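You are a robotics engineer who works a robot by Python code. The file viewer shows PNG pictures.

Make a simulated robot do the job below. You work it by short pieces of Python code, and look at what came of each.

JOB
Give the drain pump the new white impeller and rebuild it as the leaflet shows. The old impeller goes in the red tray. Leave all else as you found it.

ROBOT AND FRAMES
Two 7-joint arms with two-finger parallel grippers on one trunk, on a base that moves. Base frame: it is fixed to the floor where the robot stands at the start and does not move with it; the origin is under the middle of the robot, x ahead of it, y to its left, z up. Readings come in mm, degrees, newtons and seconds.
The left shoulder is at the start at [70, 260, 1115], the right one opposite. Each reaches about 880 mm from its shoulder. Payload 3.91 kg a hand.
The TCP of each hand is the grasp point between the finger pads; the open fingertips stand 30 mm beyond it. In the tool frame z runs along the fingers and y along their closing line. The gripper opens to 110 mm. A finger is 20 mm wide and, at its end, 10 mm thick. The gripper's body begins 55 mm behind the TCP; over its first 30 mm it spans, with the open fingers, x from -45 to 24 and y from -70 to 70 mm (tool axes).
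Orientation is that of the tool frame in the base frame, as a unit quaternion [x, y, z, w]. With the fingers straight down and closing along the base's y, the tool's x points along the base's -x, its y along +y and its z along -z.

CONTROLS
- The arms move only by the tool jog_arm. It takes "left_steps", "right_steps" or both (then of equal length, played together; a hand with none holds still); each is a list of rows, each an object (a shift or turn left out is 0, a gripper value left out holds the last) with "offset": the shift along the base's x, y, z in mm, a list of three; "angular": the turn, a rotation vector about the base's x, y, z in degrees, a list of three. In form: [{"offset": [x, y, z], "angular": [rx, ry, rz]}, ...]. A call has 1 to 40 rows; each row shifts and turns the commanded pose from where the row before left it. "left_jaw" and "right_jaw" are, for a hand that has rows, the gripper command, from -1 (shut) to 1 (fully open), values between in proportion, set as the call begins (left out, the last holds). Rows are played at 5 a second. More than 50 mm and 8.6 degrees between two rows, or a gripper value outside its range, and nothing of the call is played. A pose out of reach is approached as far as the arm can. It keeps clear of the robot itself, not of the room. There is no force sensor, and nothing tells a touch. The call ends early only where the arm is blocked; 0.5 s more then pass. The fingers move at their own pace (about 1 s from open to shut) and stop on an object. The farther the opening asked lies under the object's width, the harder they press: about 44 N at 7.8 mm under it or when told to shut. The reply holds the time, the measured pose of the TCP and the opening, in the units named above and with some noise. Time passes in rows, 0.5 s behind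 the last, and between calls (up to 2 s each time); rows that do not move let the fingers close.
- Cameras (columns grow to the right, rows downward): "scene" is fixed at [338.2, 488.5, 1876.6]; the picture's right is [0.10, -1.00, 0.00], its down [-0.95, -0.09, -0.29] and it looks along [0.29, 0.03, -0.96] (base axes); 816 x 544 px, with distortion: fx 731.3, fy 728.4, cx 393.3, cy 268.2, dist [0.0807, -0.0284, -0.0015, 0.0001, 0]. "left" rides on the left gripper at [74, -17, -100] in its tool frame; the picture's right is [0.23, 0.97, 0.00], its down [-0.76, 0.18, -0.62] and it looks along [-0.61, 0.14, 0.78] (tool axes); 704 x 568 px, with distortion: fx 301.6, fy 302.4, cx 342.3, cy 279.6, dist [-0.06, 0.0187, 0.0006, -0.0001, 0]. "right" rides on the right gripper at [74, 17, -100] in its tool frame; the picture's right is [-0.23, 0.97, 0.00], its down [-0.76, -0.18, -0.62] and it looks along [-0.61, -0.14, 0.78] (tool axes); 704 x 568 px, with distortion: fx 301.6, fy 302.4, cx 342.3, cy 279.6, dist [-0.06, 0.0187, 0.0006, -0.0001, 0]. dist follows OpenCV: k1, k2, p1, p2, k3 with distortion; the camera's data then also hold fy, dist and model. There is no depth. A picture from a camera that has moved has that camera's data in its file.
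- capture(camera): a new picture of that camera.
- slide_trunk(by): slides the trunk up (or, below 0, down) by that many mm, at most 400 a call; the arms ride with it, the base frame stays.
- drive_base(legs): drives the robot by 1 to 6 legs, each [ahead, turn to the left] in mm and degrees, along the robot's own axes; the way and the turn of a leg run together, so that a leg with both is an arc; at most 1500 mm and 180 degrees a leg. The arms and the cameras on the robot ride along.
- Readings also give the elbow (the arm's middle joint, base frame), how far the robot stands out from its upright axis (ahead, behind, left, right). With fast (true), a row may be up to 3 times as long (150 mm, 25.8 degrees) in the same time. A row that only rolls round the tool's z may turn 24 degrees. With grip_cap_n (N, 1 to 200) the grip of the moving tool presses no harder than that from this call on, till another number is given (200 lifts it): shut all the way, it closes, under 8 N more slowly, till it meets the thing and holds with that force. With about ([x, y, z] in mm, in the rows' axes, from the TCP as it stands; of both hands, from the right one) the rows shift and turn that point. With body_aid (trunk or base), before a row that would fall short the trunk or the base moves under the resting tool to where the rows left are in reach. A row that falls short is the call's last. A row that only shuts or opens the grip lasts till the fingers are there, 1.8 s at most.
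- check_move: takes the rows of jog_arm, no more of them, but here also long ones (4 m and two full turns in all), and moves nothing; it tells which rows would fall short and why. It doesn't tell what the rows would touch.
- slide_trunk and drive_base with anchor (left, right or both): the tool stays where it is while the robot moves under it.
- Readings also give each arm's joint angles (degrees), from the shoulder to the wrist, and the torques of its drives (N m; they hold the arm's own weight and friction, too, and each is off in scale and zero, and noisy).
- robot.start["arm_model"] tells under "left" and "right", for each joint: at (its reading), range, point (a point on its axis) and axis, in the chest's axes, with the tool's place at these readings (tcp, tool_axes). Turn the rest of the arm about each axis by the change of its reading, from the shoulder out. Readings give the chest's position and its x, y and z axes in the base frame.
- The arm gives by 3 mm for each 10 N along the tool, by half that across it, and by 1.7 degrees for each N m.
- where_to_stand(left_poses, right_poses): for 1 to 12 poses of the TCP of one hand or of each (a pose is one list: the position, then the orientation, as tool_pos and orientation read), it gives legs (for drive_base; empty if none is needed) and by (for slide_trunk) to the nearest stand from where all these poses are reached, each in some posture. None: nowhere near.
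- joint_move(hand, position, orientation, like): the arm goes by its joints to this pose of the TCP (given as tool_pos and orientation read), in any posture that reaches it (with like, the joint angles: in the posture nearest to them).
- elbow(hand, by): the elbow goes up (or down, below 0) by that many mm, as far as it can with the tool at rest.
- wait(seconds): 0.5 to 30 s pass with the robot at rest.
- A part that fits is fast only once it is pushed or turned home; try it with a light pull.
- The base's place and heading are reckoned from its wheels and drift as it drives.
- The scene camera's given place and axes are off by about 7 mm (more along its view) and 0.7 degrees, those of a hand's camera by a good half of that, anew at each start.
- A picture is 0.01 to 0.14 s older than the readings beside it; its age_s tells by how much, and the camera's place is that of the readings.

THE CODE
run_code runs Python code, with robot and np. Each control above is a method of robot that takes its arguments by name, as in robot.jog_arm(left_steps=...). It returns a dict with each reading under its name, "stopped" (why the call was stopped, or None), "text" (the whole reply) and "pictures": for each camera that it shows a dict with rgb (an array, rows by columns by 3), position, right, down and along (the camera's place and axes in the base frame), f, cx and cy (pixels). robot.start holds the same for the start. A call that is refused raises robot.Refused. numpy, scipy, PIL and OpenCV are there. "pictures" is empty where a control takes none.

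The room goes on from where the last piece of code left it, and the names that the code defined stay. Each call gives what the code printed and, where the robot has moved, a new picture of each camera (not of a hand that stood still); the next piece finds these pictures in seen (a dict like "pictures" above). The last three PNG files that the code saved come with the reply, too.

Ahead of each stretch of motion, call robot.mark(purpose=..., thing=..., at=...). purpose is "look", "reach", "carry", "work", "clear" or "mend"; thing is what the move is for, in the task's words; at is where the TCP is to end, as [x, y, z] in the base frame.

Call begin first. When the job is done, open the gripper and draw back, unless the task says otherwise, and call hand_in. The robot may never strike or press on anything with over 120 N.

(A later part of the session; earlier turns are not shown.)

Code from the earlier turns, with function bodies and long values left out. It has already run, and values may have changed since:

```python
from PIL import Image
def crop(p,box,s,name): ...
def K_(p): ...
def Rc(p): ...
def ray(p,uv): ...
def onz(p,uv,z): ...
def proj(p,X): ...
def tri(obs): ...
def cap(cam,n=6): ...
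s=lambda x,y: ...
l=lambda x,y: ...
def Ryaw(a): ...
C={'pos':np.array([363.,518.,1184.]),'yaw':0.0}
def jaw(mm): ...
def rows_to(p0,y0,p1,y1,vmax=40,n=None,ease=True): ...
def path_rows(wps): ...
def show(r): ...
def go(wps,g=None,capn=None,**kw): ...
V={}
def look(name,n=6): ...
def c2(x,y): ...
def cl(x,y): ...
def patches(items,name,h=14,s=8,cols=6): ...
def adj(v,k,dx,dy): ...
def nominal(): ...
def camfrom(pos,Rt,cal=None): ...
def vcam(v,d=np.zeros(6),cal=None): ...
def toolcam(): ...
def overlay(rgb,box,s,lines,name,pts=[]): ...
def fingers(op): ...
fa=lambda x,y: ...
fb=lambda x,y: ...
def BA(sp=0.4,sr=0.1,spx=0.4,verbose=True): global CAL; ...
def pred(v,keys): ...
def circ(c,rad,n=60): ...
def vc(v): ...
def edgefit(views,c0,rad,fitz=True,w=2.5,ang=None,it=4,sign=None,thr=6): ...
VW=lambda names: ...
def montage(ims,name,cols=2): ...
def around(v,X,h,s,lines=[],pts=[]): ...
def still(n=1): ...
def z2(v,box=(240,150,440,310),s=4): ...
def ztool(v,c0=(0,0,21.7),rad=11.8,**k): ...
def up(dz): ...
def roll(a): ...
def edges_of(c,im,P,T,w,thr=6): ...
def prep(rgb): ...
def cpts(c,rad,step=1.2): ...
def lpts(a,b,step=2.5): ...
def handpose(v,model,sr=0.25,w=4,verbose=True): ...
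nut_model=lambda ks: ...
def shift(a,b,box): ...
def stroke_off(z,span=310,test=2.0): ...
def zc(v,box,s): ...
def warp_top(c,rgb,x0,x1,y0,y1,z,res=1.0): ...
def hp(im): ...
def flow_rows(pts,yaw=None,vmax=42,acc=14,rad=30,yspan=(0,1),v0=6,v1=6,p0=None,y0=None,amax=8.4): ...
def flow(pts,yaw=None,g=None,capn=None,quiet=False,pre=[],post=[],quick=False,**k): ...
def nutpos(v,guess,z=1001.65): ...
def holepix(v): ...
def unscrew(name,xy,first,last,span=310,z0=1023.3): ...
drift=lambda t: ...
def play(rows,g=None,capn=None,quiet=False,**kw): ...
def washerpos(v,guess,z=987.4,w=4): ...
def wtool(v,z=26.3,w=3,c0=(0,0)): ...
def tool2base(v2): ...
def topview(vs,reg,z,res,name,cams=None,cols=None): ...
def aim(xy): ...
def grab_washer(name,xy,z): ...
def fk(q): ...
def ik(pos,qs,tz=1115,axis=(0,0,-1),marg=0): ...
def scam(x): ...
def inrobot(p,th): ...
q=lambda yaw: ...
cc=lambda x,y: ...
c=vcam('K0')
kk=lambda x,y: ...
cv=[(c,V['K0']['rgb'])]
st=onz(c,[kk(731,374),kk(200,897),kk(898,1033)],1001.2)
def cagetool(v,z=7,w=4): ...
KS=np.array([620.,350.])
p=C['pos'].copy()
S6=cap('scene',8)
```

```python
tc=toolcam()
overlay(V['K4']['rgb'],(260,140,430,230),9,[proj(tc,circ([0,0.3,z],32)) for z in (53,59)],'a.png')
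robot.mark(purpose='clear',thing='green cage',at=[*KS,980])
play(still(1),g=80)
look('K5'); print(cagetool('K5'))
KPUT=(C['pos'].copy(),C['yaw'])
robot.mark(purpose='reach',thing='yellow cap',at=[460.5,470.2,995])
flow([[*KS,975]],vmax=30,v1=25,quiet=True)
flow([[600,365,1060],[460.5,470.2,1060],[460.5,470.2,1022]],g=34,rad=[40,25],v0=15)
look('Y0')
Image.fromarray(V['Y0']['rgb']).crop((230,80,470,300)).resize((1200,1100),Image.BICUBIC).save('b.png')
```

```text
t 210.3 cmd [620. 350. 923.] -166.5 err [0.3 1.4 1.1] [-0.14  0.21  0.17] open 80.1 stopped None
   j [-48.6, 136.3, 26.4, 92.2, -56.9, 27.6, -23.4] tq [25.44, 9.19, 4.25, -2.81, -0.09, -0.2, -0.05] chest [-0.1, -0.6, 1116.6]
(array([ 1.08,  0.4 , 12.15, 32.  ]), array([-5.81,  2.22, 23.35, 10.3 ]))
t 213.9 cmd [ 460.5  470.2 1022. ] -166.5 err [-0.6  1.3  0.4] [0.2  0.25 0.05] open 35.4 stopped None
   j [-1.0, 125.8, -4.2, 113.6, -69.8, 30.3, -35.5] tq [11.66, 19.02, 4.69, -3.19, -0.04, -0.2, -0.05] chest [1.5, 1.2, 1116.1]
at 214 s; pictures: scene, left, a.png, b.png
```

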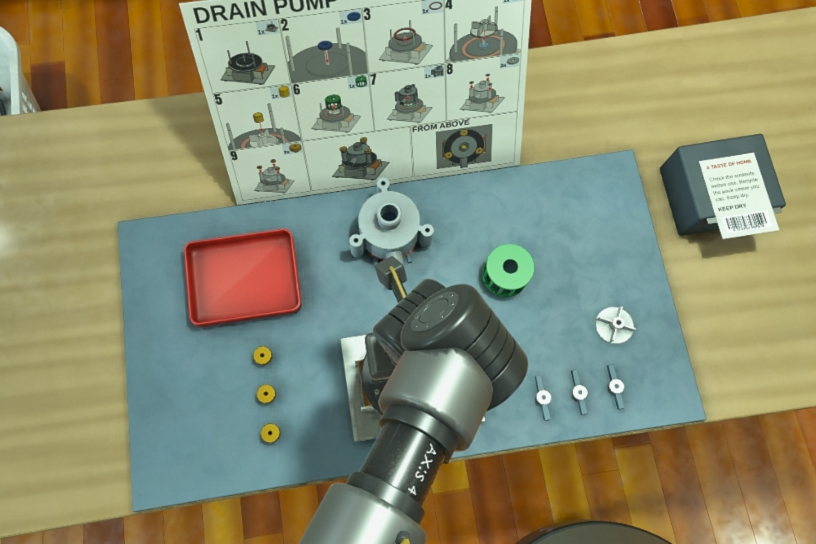

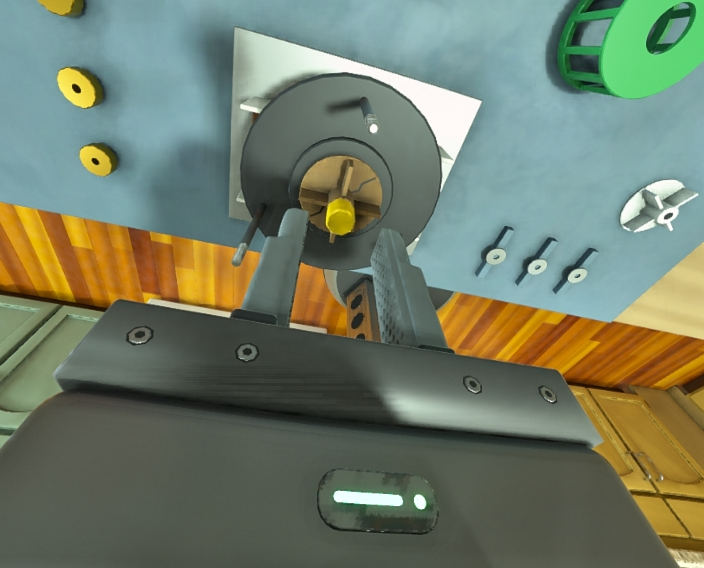

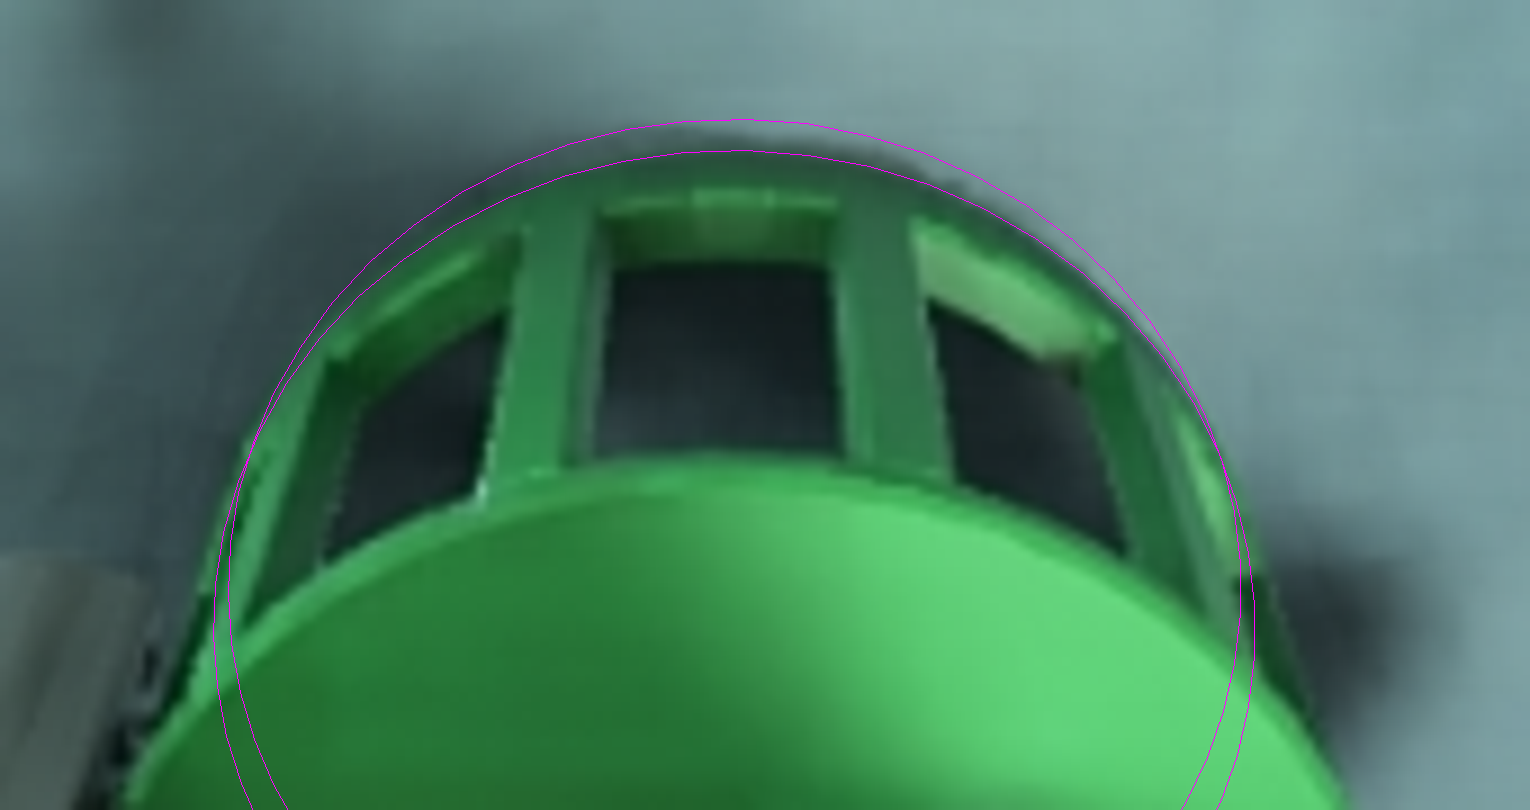

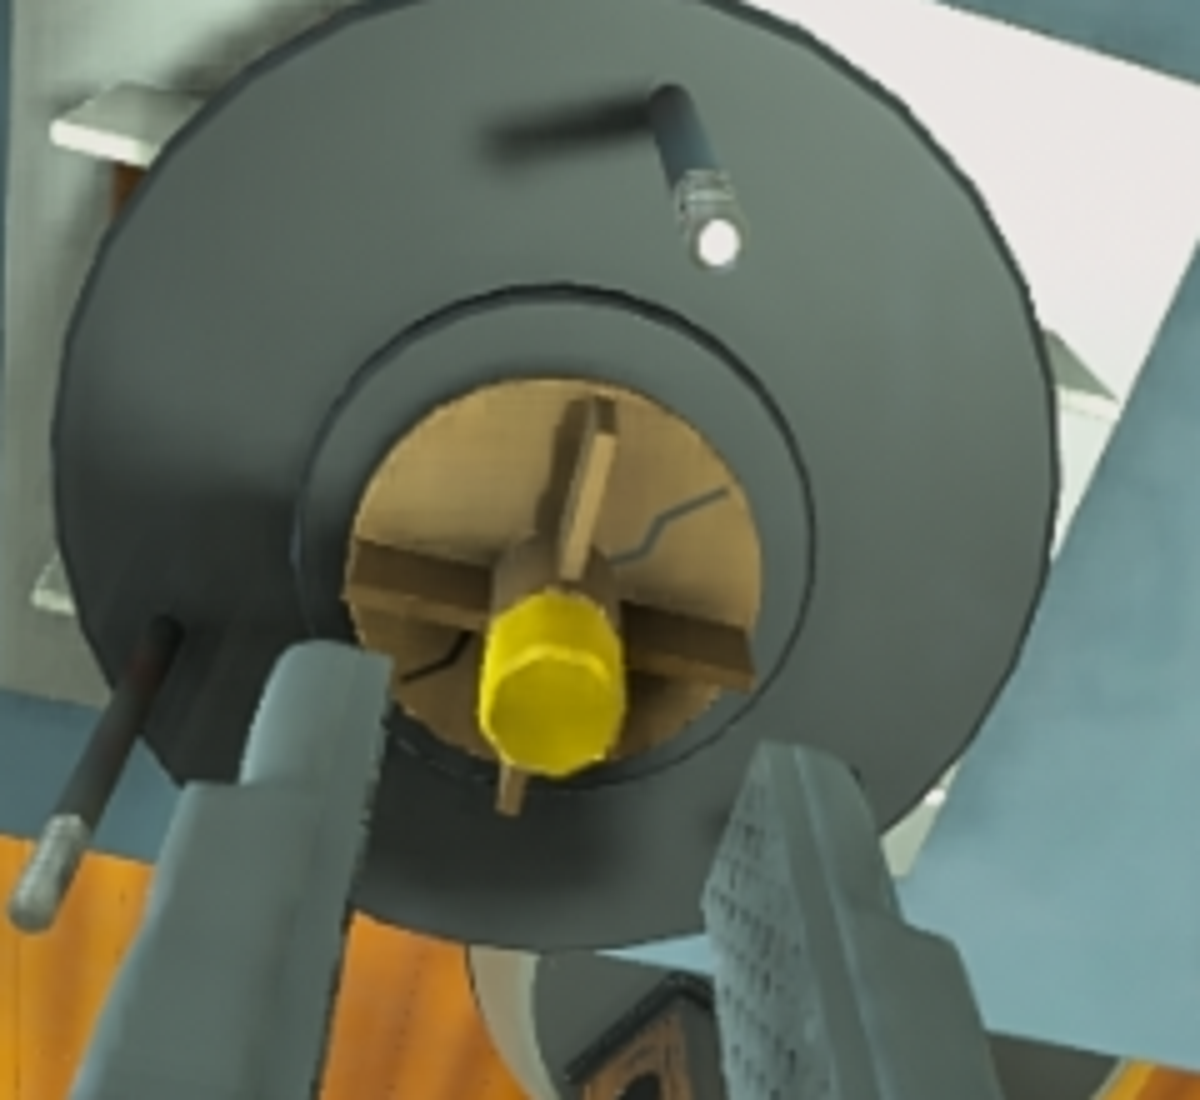

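```python
c=vcam('Y0'); yy=lambda x,y:np.array([230+x/5-.5,80+y/5-.5]); cv=[(c,V['Y0']['rgb'])]
print('flange',edgefit(cv,[460.6,469.5,932],65.4,fitz=False,w=4))
print('studF',onz(c,yy(717,243),999.5))
for z in (934,937): print('spigot',edgefit(cv,[460.6,469.5,z],34,fitz=False,w=4))
print('disc',edgefit(cv,[460.6,469.5,943],26,fitz='r',w=5))
for z in (974,976,978): print('cap',edgefit(cv,[*onz(c,yy(550,713),z)[:2],z],7.6,fitz=False,w=2.5)[0])
iv=[(vcam(v),V[v]['rgb']) for v in ['rNR1','rNL0','rNL2','C1','Y0']]
HUB=edgefit(iv,[561,194,887],3.4,w=5); print('new hole',HUB)
print('new hub',edgefit(iv,HUB[0][:3],8,w=3)); print('new disc',edgefit(iv,[*HUB[0][:2],870],26,w=5))
A_=[460.4,469.8]
around('Y0',np.r_[A_,962],45,12,[circ([*A_,977],7.7),circ([*A_,962],8),circ([*A_,943],8)]).save('a.png')
```

```text
flange (array([460.26, 470.05, 932.  ,  65.11]), np.float64(0.19552790252394528), 82)
studF [511.58 482.38 999.5 ]
spigot (array([459.55, 469.94, 934.  ,  34.11]), np.float64(0.2232271299011293), 78)
spigot (array([460.65, 470.49, 937.  ,  33.56]), np.float64(0.22190533078835914), 78)
disc (array([459.15, 469.87, 941.68,  26.  ]), np.float64(0.18776848482185662), 87)
cap [458.98 469.92 974.     7.89]
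cap [459.91 470.39 976.     7.78]
cap [460.85 470.86 978.     7.68]
new hole (array([560.02, 195.55, 887.42,   3.51]), np.float64(0.4494765603278193), 321)
new hub (array([559.9 , 195.55, 886.68,   7.9 ]), np.float64(0.4867537456595454), 325)
new disc (array([560.05, 195.11, 868.3 ,  25.74]), np.float64(0.39682738350659463), 298)
at 214 s; pictures: a.png
```

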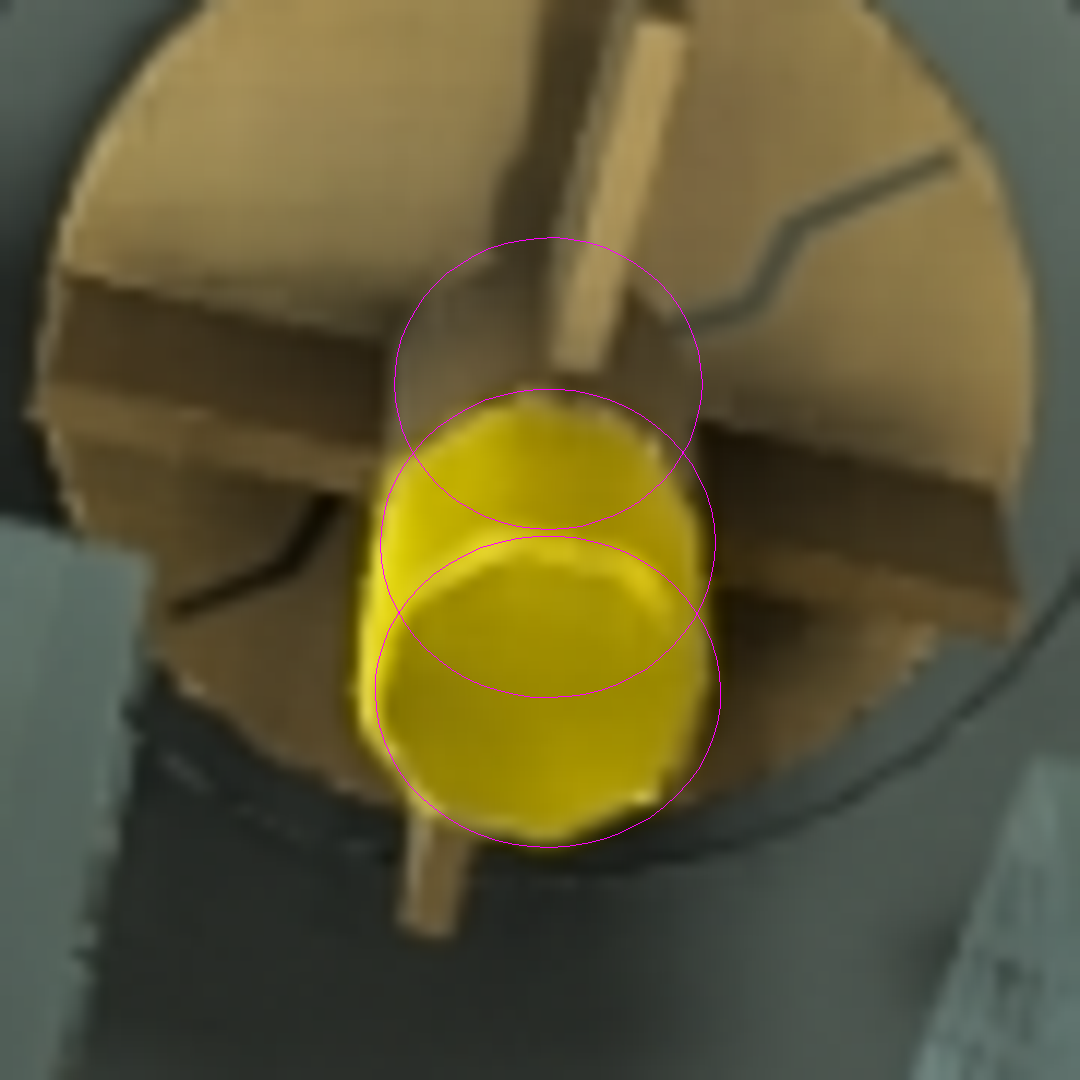

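```python
flow([[*aim([460.1,470.5]),994.0]],g=28,vmax=12,v1=3)
look('Y1')
def captool(v,z=18.0,w=2.5): return edgefit([(toolcam(),V[v]['rgb'])],[0,0,z],7.7,fitz=False,w=w)
e=captool('Y1'); print(e)
d=e[0][:2]-[0,0.3]; assert np.abs(d).max()<2
if np.abs(d).max()>0.5: play([{'offset':tool2base(d).tolist()}],quiet=True)
play(still(1),g=0,capn=200)
look('Y2'); print(captool('Y2'))
robot.mark(purpose='work',thing='yellow cap',at=(C['pos']+[0,0,20]).tolist())
play(up(1.5)+up(1.5))
look('Y3'); print(captool('Y3'))
print(shift(V['Y2']['rgb'],V['Y3']['rgb'],(360,95,400,165)),shift(V['Y2']['rgb'],V['Y3']['rgb'],(615,205,690,260)))
montage([z2(v,(280,150,410,280),5) for v in ['Y2','Y3']],'a.png')
```

```text
t 215.0 cmd [460.  470.8 994. ] -166.5 err [1.5 0.1 1.1] [0.29 0.5  0.05] open 27.8 stopped None
   j [-2.3, 123.1, -5.1, 115.2, -68.4, 26.4, -34.1] tq [11.48, 18.68, 4.97, -2.81, 0.1, -0.29, -0.06] chest [1.6, 1.1, 1116.1]
(array([ 0.25, -0.21, 18.  ,  7.71]), np.float64(0.28393561123752736), 83)
t 215.9 cmd [460.1 471.4 994. ] -166.5 err [ 1.7 -0.2  0.7] [0.19 0.37 0.05] open 14.8 stopped None
   j [-2.4, 123.0, -5.2, 115.1, -68.4, 26.4, -34.3] tq [10.84, 19.71, 5.08, -2.53, -0.16, -0.24, -0.04] chest [1.6, 1.0, 1116.1]
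(array([-0.14,  0.43, 18.  ,  7.51]), np.float64(0.4185419128585093), 78)
t 216.5 cmd [460.1 471.4 997. ] -166.5 err [ 1.7 -0.1 -2.3] [0.17 0.48 0.05] open 14.8 stopped None
   j [-2.3, 123.1, -5.2, 115.0, -68.4, 26.6, -34.3] tq [14.97, 22.75, 6.21, -3.85, -0.35, -0.55, -0.01] chest [1.9, 1.3, 1115.9]
(array([-0.11,  0.38, 18.  ,  7.48]), np.float64(0.3969770201735732), 75)
(array([0.04, 0.27]), 0.993) (array([-0.21, -0.46]), 0.995)
at 217 s; pictures: scene, left, a.png
```

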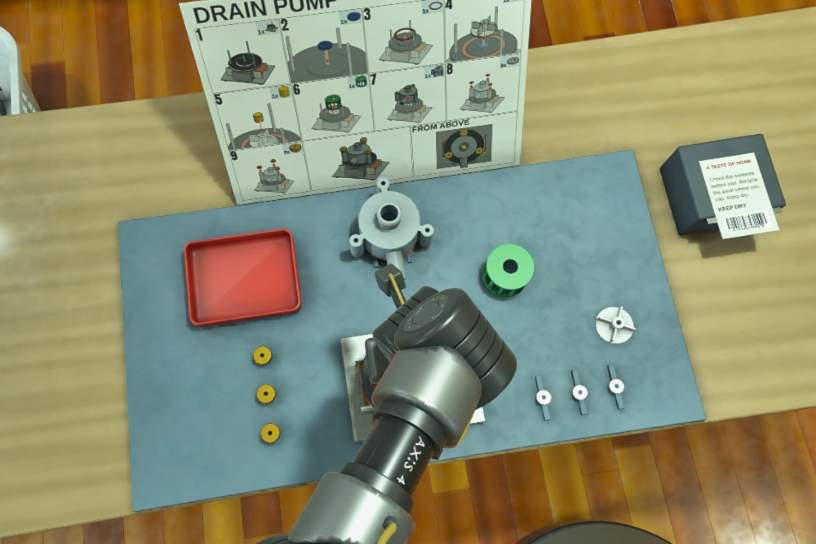

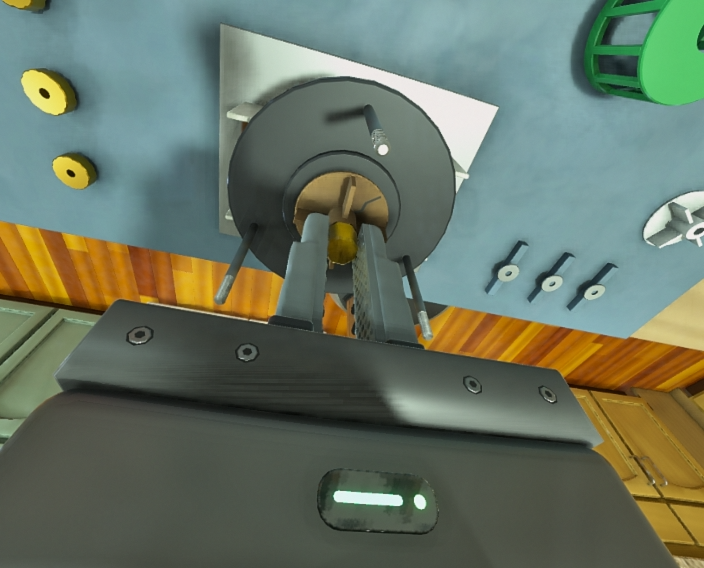

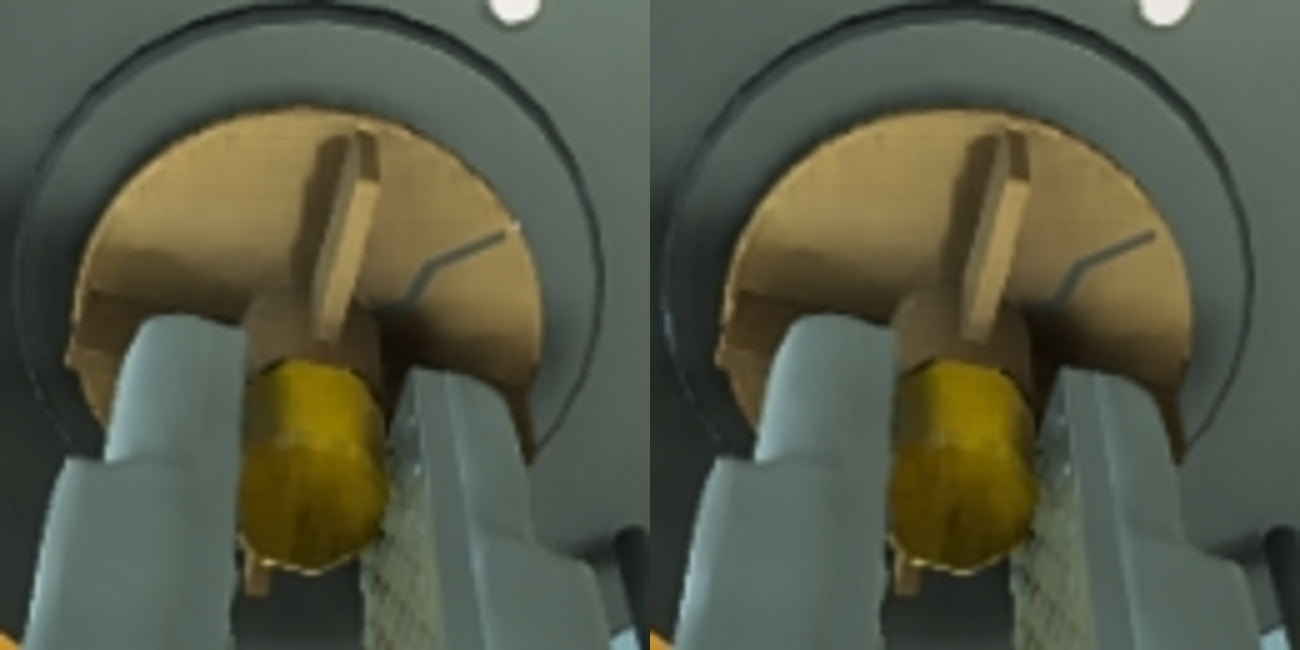

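```python
play(up(-2.0)+roll(47))
look('Y4'); print(captool('Y4'))
montage([z2(v,(280,150,410,280),6) for v in ['Y3','Y4']],'a.png')
for v in ['Y3','Y4']:
    cv=[(vcam(v),V[v]['rgb'])]; print(edgefit(cv,[460.3,470,932],65.2,fitz='r',w=4)[0])
topview(['Y2','Y4'],(385,535,395,545),957.5,0.2,'b.png')
```

```text
t 217.6 cmd [460.1 471.4 995. ] -119.5 err [-0.1 -1.3  0.8] [-0.12  0.2   0.01] open 14.8 stopped None
   j [-1.8, 123.4, -5.9, 115.1, -67.7, 26.9, 12.7] tq [10.53, 19.17, 5.29, -2.87, -0.17, -0.14, 0.0] chest [1.6, 1.1, 1115.6]
(array([-0.23,  0.33, 18.  ,  7.61]), np.float64(0.4443862471349579), 76)
[459.99 470.87 934.56  65.2 ]
[460.69 471.12 931.18  65.2 ]
at 218 s; pictures: scene, left, a.png, b.png
```

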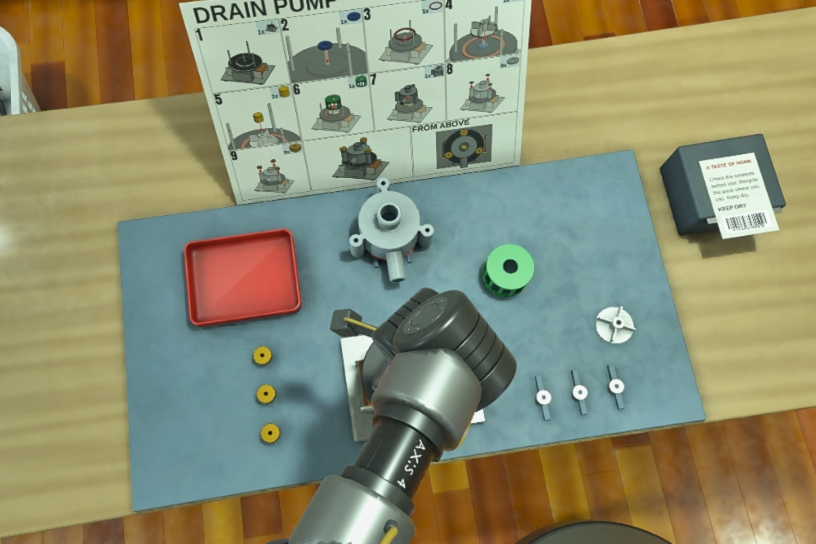

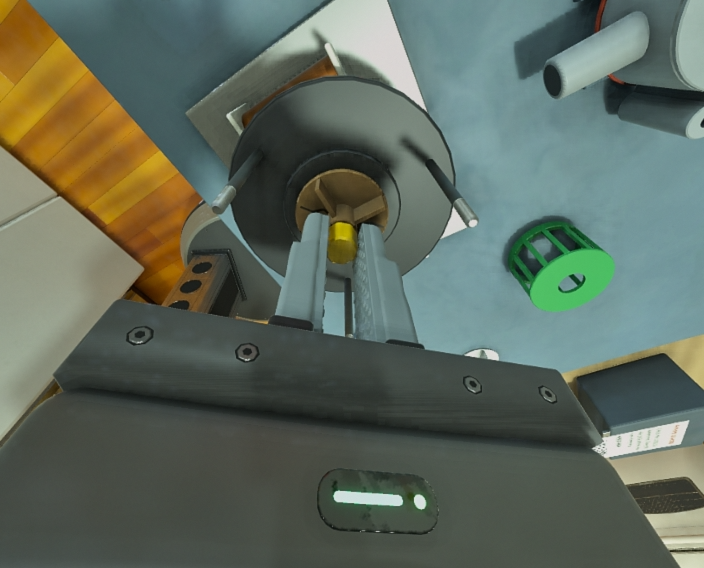

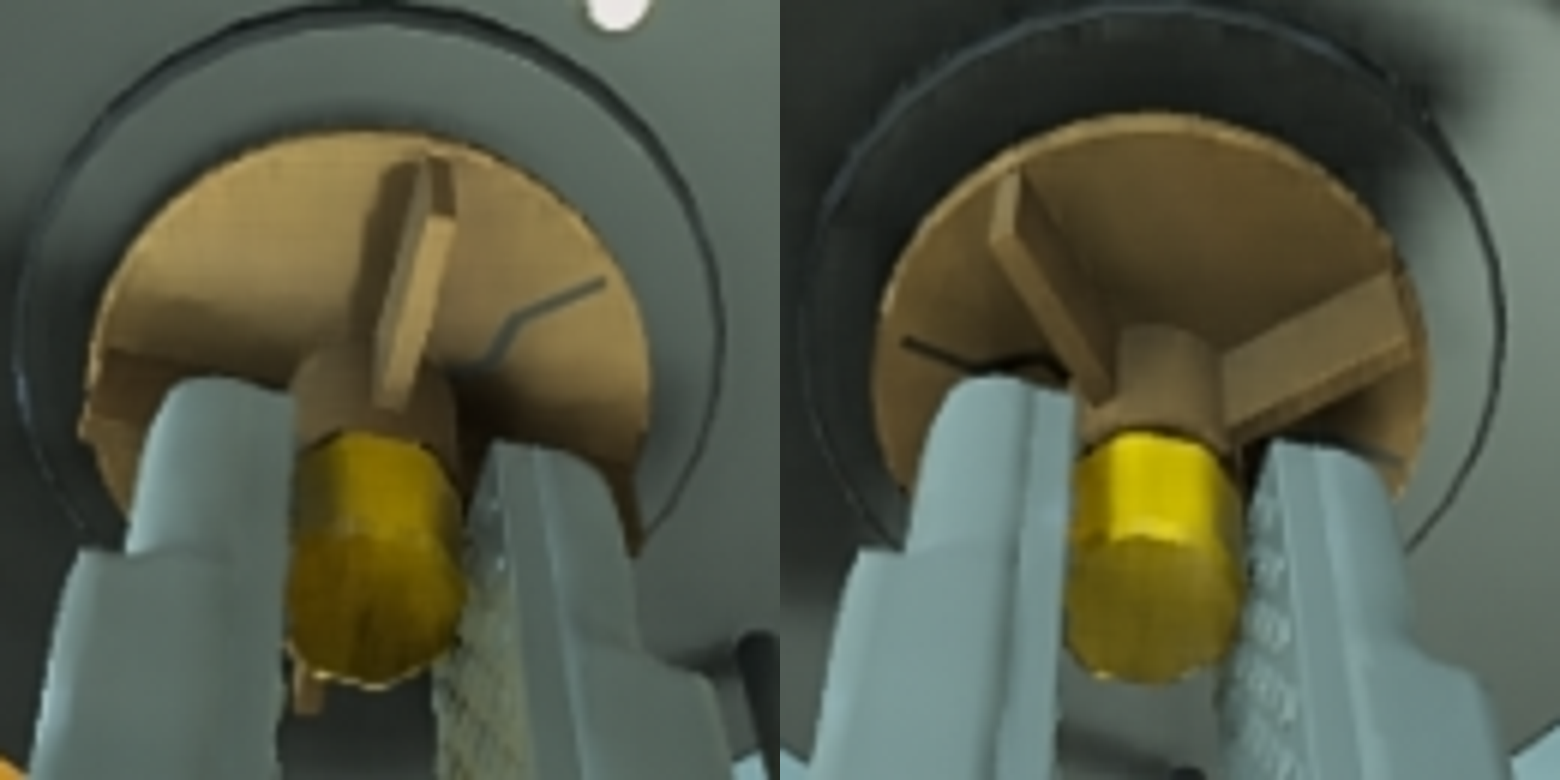

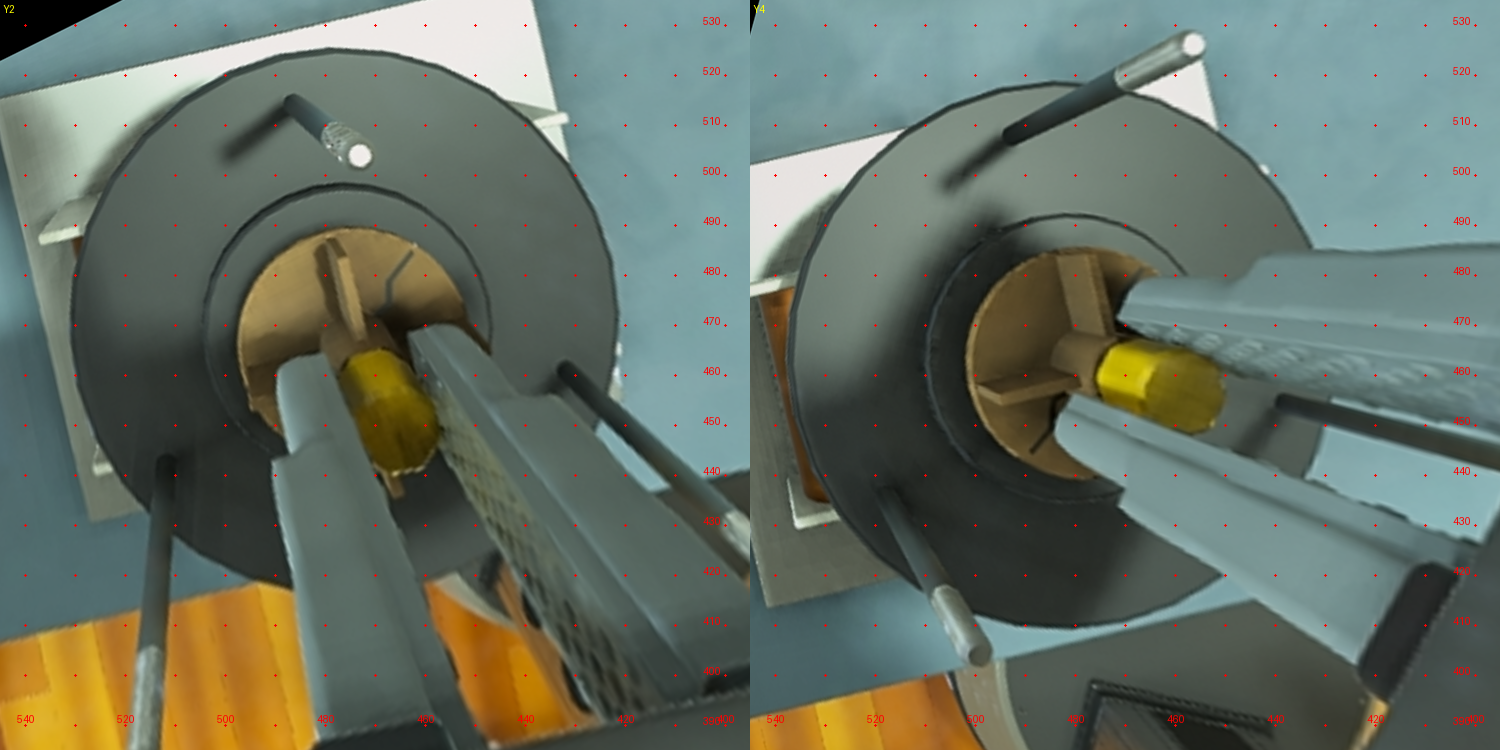

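```python
play(up(1.5)+up(1.5))
look('Y5'); print(captool('Y5'))
montage([z2(v,(280,150,410,280),6) for v in ['Y4','Y5']],'a.png')
for v in ['Y2','Y5']:
    cv=[(vcam(v),V[v]['rgb'])]; print(edgefit(cv,[460.3,470,932],65.2,fitz='r',w=4)[0])
```

```text
t 218.4 cmd [460.1 471.4 998. ] -119.5 err [0.4 1.  1.1] [-0.07  0.35  0.01] open 14.8 stopped None
   j [-1.7, 123.8, -5.8, 114.9, -67.9, 27.4, 12.4] tq [11.84, 20.08, 5.04, -2.84, -0.2, -0.13, 0.03] chest [1.6, 1.1, 1115.6]
(array([-0.23,  0.26, 18.  ,  7.58]), np.float64(0.38876726379936577), 77)
[459.93 470.79 931.61  65.2 ]
[460.75 470.77 931.4   65.2 ]
at 218 s; pictures: scene, left, a.png
```

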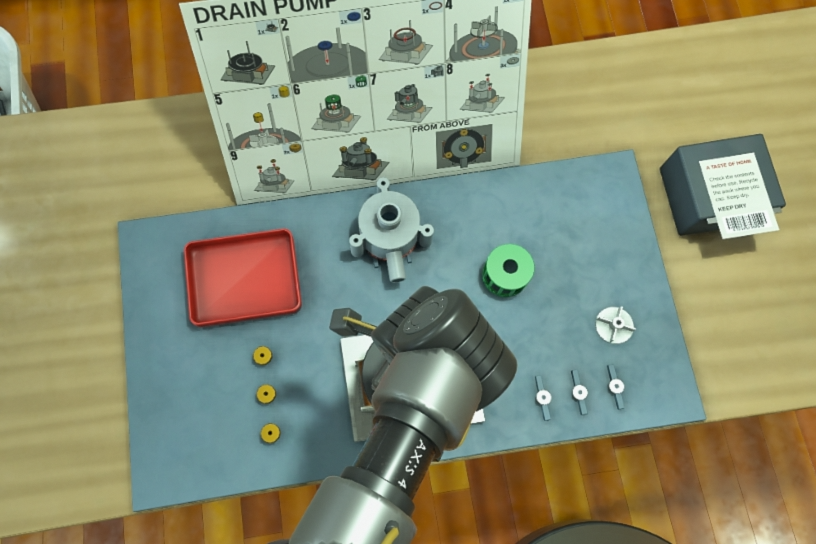

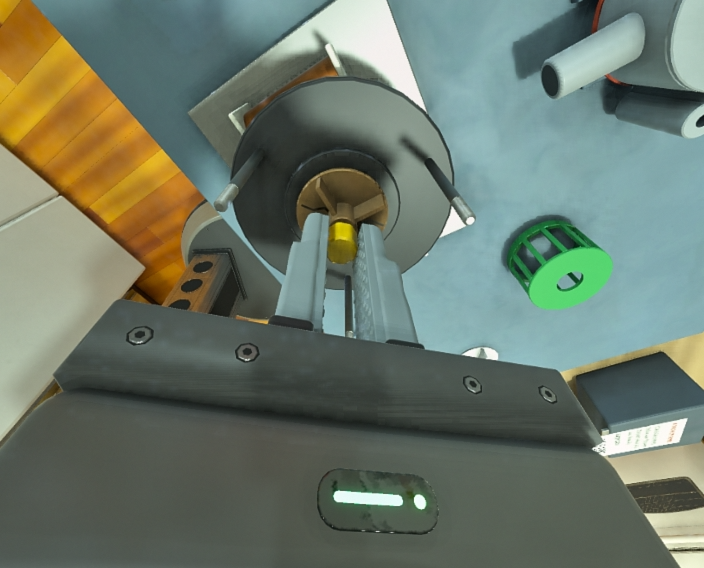

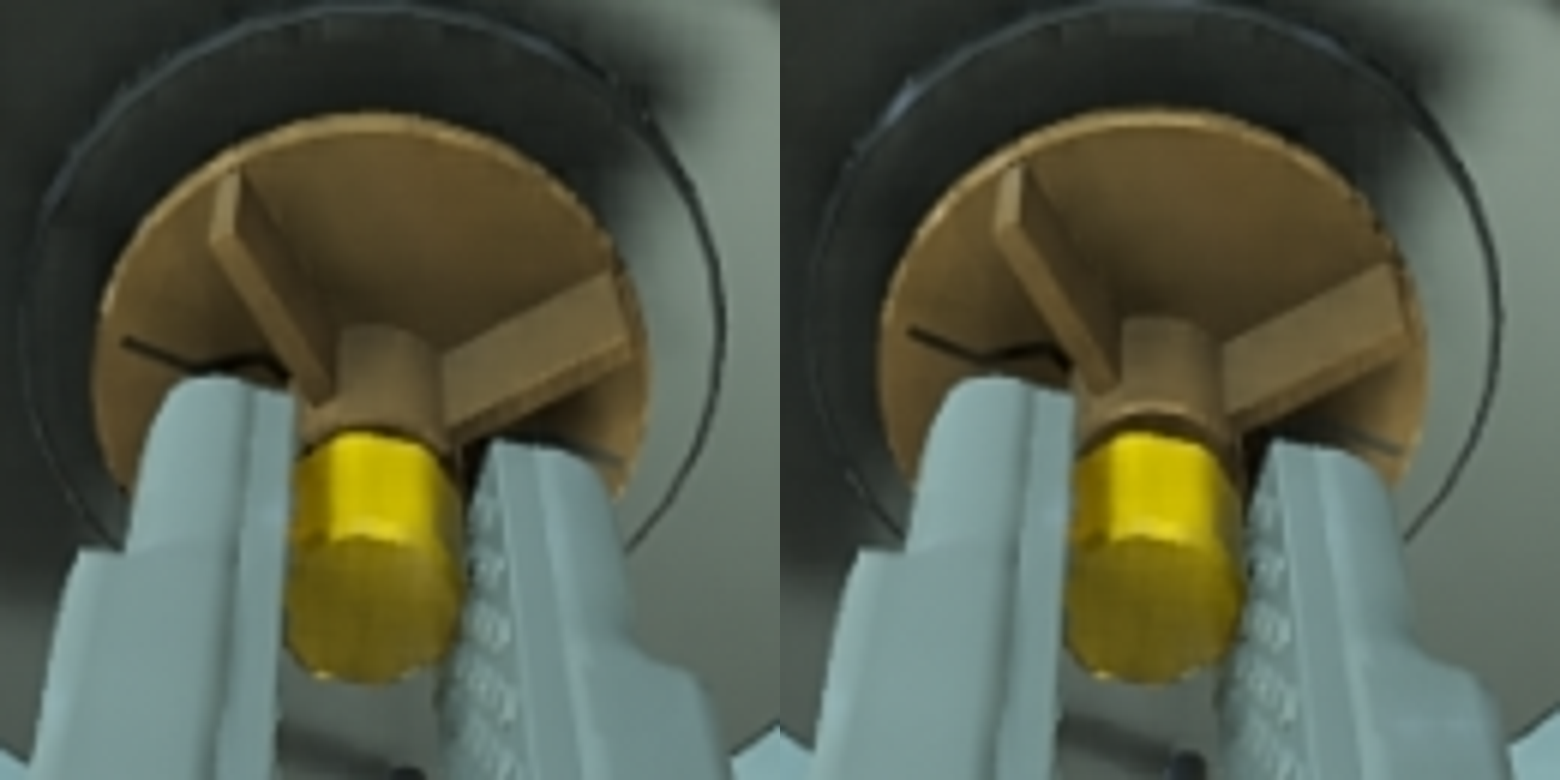

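```python
YS=np.array([552.,322.])
robot.mark(purpose='carry',thing='yellow cap',at=[*YS,900])
flow([C['pos']+[0,0,42]],vmax=12,v0=4)
look('Y6',12); print(captool('Y6'))
montage([z2('Y6',(295,150,390,275),10)],'a.png',1)
```

```text
t 219.7 cmd [ 460.1  471.4 1040. ] -119.5 err [-0.3 -0.1  1.2] [-0.07  0.35  0.01] open 14.8 stopped None
   j [0.3, 127.9, -4.6, 112.4, -70.1, 33.3, 10.0] tq [10.5, 19.37, 5.27, -3.59, -0.19, -0.05, -0.1] chest [1.6, 1.0, 1115.6]
(array([-0.3 ,  0.44, 18.  ,  7.54]), np.float64(0.3200067517188986), 75)
at 220 s; pictures: scene, left, a.png
```

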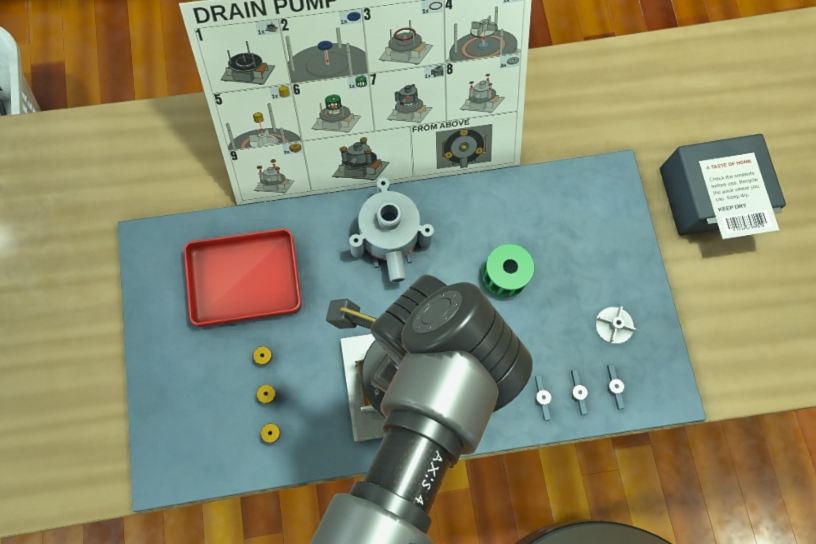

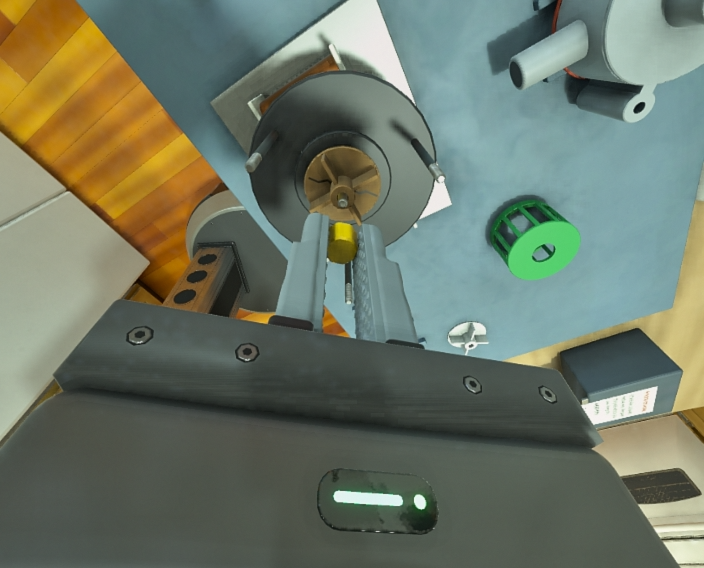

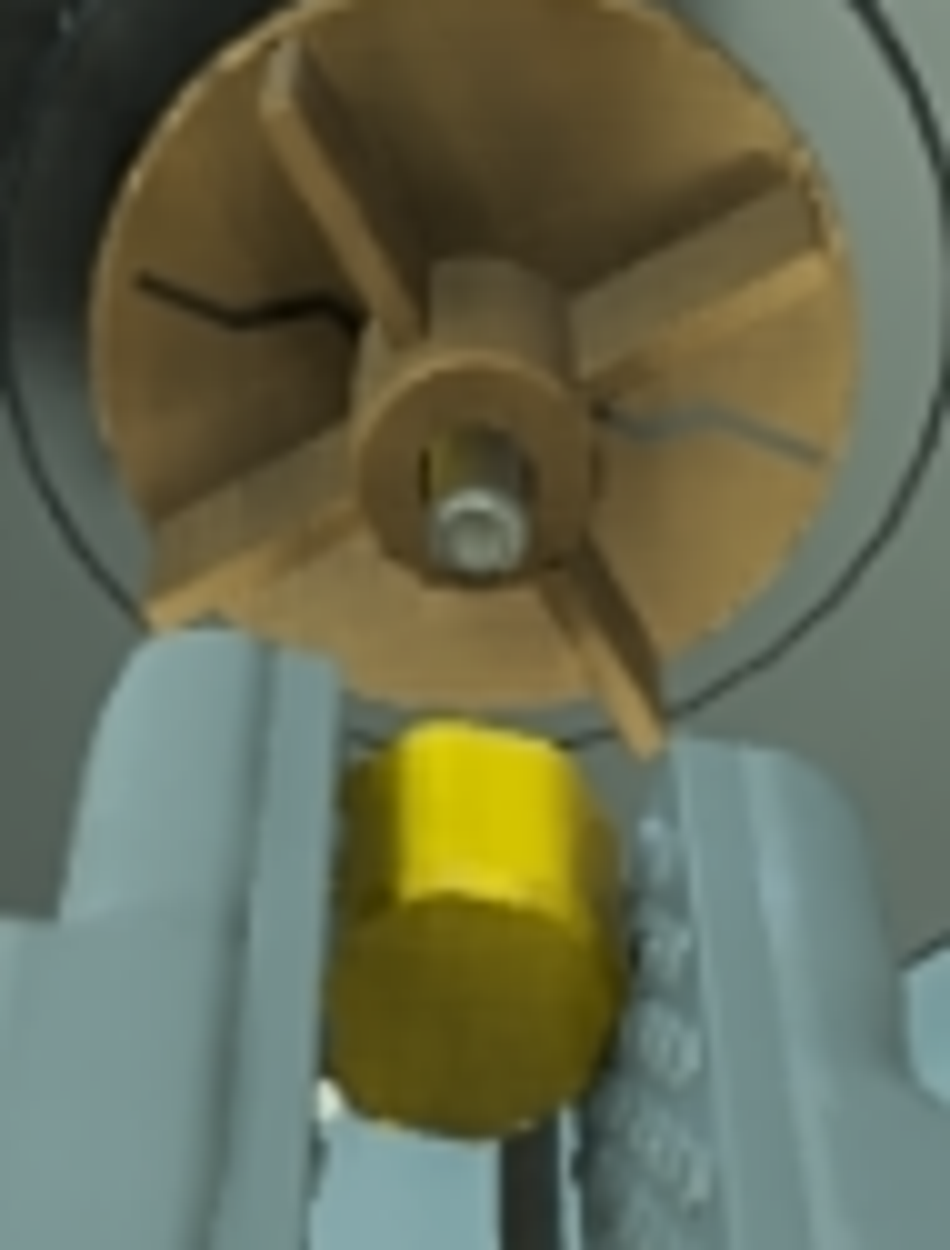

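```python
p=C['pos'].copy()
flow([[p[0],p[1],1056],[*YS,1056],[*YS,898.3]],rad=[14,70],v1=2)
look('Y7'); print(captool('Y7'))
montage([z2('Y7',(280,160,410,280),7)],'a.png',1)
```

```text
t 222.3 cmd [552.  322.  898.3] -119.5 err [1.  1.  0.2] [-0.12  0.2   0.01] open 14.8 stopped None
   j [-43.9, 134.3, 22.4, 111.1, -51.2, 18.3, 36.5] tq [21.39, 9.71, 4.61, -2.07, 0.11, -0.31, -0.1] chest [1.6, 1.4, 1115.6]
(array([-0.22,  0.25, 18.  ,  7.64]), np.float64(0.3109421791698827), 78)
at 222 s; pictures: scene, left, a.png
```

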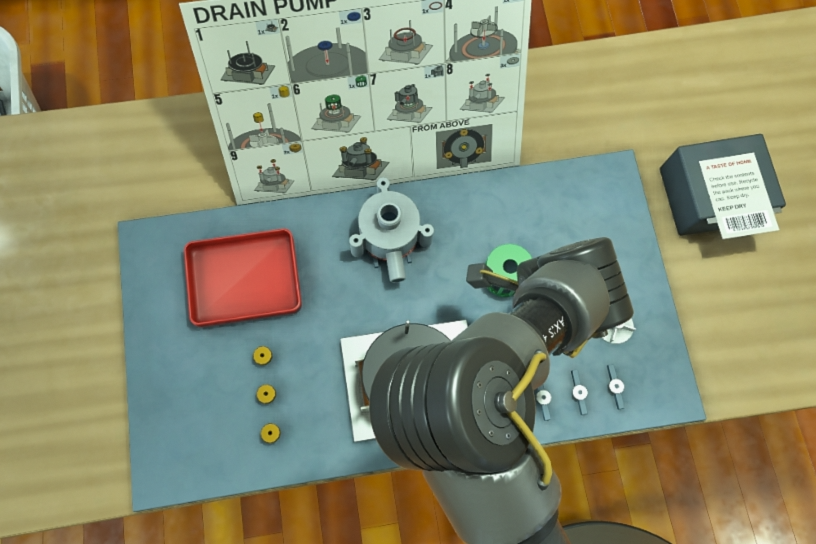

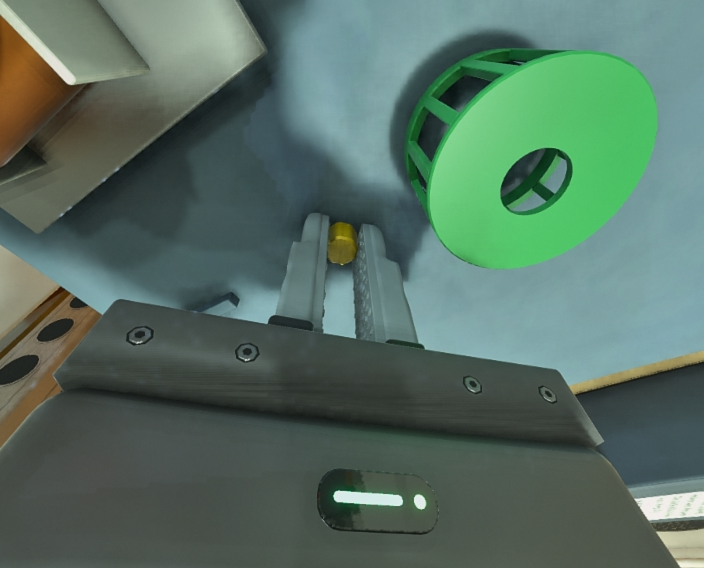

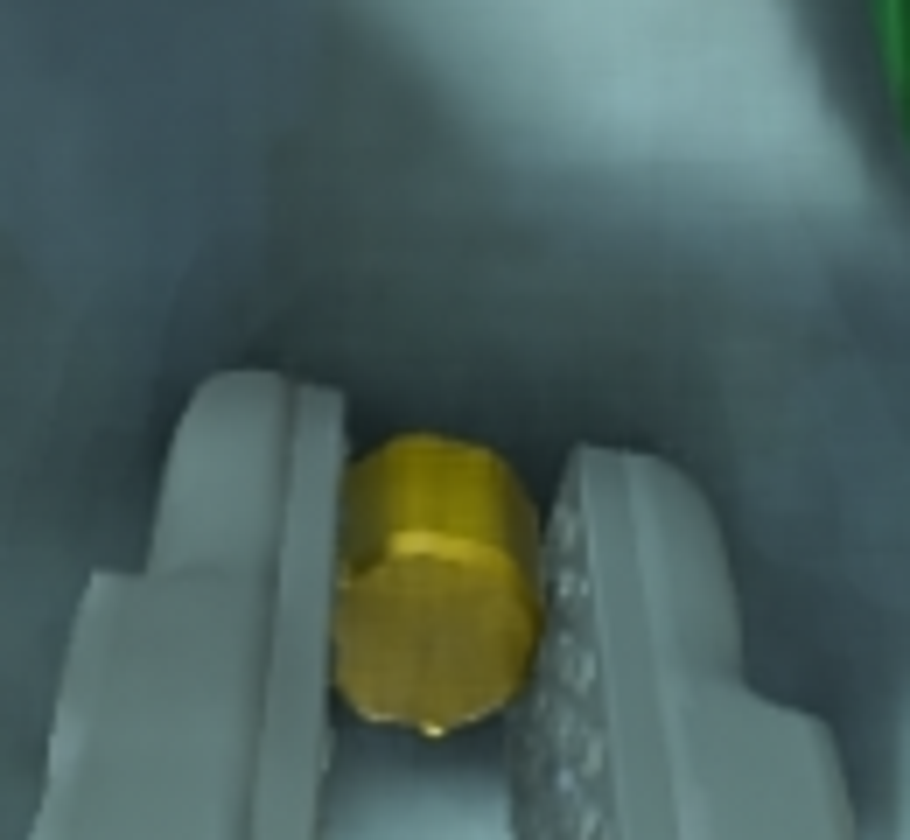

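```python
tc=toolcam(); print([(z,proj(tc,[7.8,0.3,z])[1].round(1)) for z in (29,30,31,32,33,34)])
play(up(-1.6))
look('Y8')
for v in ['Y7','Y8']:
    cv=[(vcam(v),V[v]['rgb'])]; print(edgefit(cv,[621,351,912],32,fitz='r',w=5)[0])
print(shift(V['Y7']['rgb'],V['Y8']['rgb'],(600,60,670,180)))
```

```text
[(29, np.float64(223.7)), (30, np.float64(222.7)), (31, np.float64(221.7)), (32, np.float64(220.7)), (33, np.float64(219.8)), (34, np.float64(218.8))]
t 222.7 cmd [552.  322.  896.7] -119.5 err [0.9 0.9 1.7] [-0.06  0.1   0.01] open 14.8 stopped None
   j [-44.0, 134.3, 22.4, 111.1, -51.1, 18.0, 36.5] tq [18.73, 9.74, 3.88, -1.59, 0.2, -0.11, -0.04] chest [0.1, 0.1, 1116.1]
[620.77 347.53 910.91  32.  ]
[621.08 347.6  909.    32.  ]
(array([ 0.16, -0.79]), 0.982)
at 223 s; pictures: scene
```

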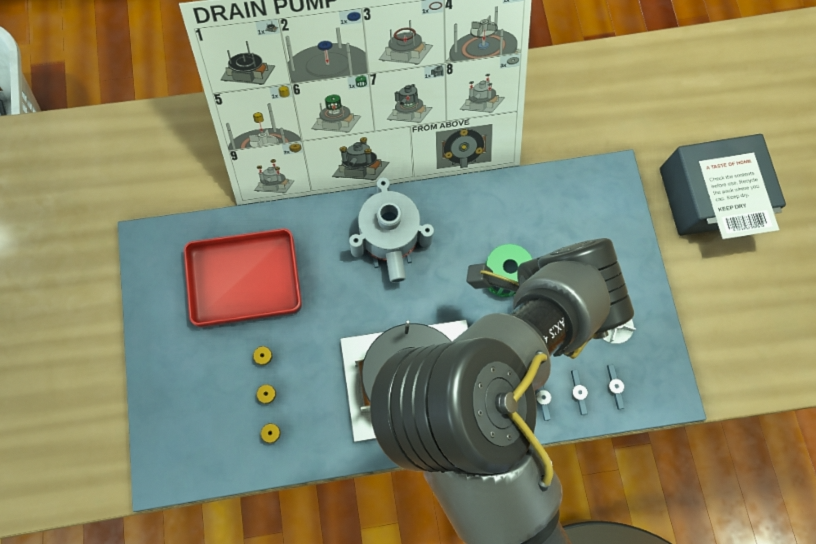

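```python
robot.mark(purpose='clear',thing='yellow cap',at=[*YS,940])
play(up(1.5),g=28)
look('Y9'); print(captool('Y9'))
YPUT=(C['pos'].copy(),C['yaw'])
robot.mark(purpose='reach',thing='old impeller',at=[460.3,470.6,975])
flow([[*YS,935]],vmax=25,v1=22,quiet=True)
flow([[545,333,1060],[460.3,470.6,1060],[460.3,470.6,1003]],-166.5,g=66,rad=[60,25],v0=15,yspan=(0.1,0.8))
look('I0',8)
cv=[(vcam('I0'),V['I0']['rgb'])]
print('flange',edgefit(cv,[460.3,470,932],65.2,fitz='r',w=4)[0])
print('disc',edgefit(cv,[460.3,470.3,942.5],25.8,fitz='r',w=4)[0],edgefit(cv,[460.3,470.3,942.5],25.8,fitz=False,w=4)[0])
for z in (960,962): print('hub',edgefit(cv,[460.3,470.3,z],8,fitz=False,w=2.5)[0])
montage([z2('Y9',(280,160,410,280),6),z2('I0',(270,150,410,280),6)],'a.png')
topview(['I0'],(420,500,430,510),958,0.1,'b.png')
```

```text
t 223.4 cmd [552.  322.  898.2] -119.5 err [1.1 0.8 0.2] [-0.06  0.1   0.01] open 27.8 stopped None
   j [-43.9, 134.3, 22.4, 111.2, -51.1, 18.0, 36.6] tq [21.33, 9.27, 4.28, -2.05, -0.09, -0.3, -0.08] chest [0.7, 0.1, 1114.4]
(array([ 0.04, -0.27, 18.  ,  7.63]), np.float64(0.2910252275656445), 79)
t 227.0 cmd [ 460.3  470.6 1003. ] -166.5 err [ 0.5  0.  -0. ] [0.21 0.14 0.05] open 65.5 stopped None
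   j [-1.4, 123.7, -5.1, 115.1, -68.8, 27.4, -34.4] tq [11.09, 19.49, 4.78, -2.8, 0.02, -0.26, 0.03] chest [-0.6, 0.1, 1117.7]
flange [460.62 471.09 931.83  65.2 ]
disc [460.37 471.16 943.42  25.8 ] [459.98 470.97 942.5   25.95]
hub [459.84 471.01 960.     8.  ]
hub [460.79 471.48 962.     7.88]
at 227 s; pictures: scene, left, a.png, b.png
```

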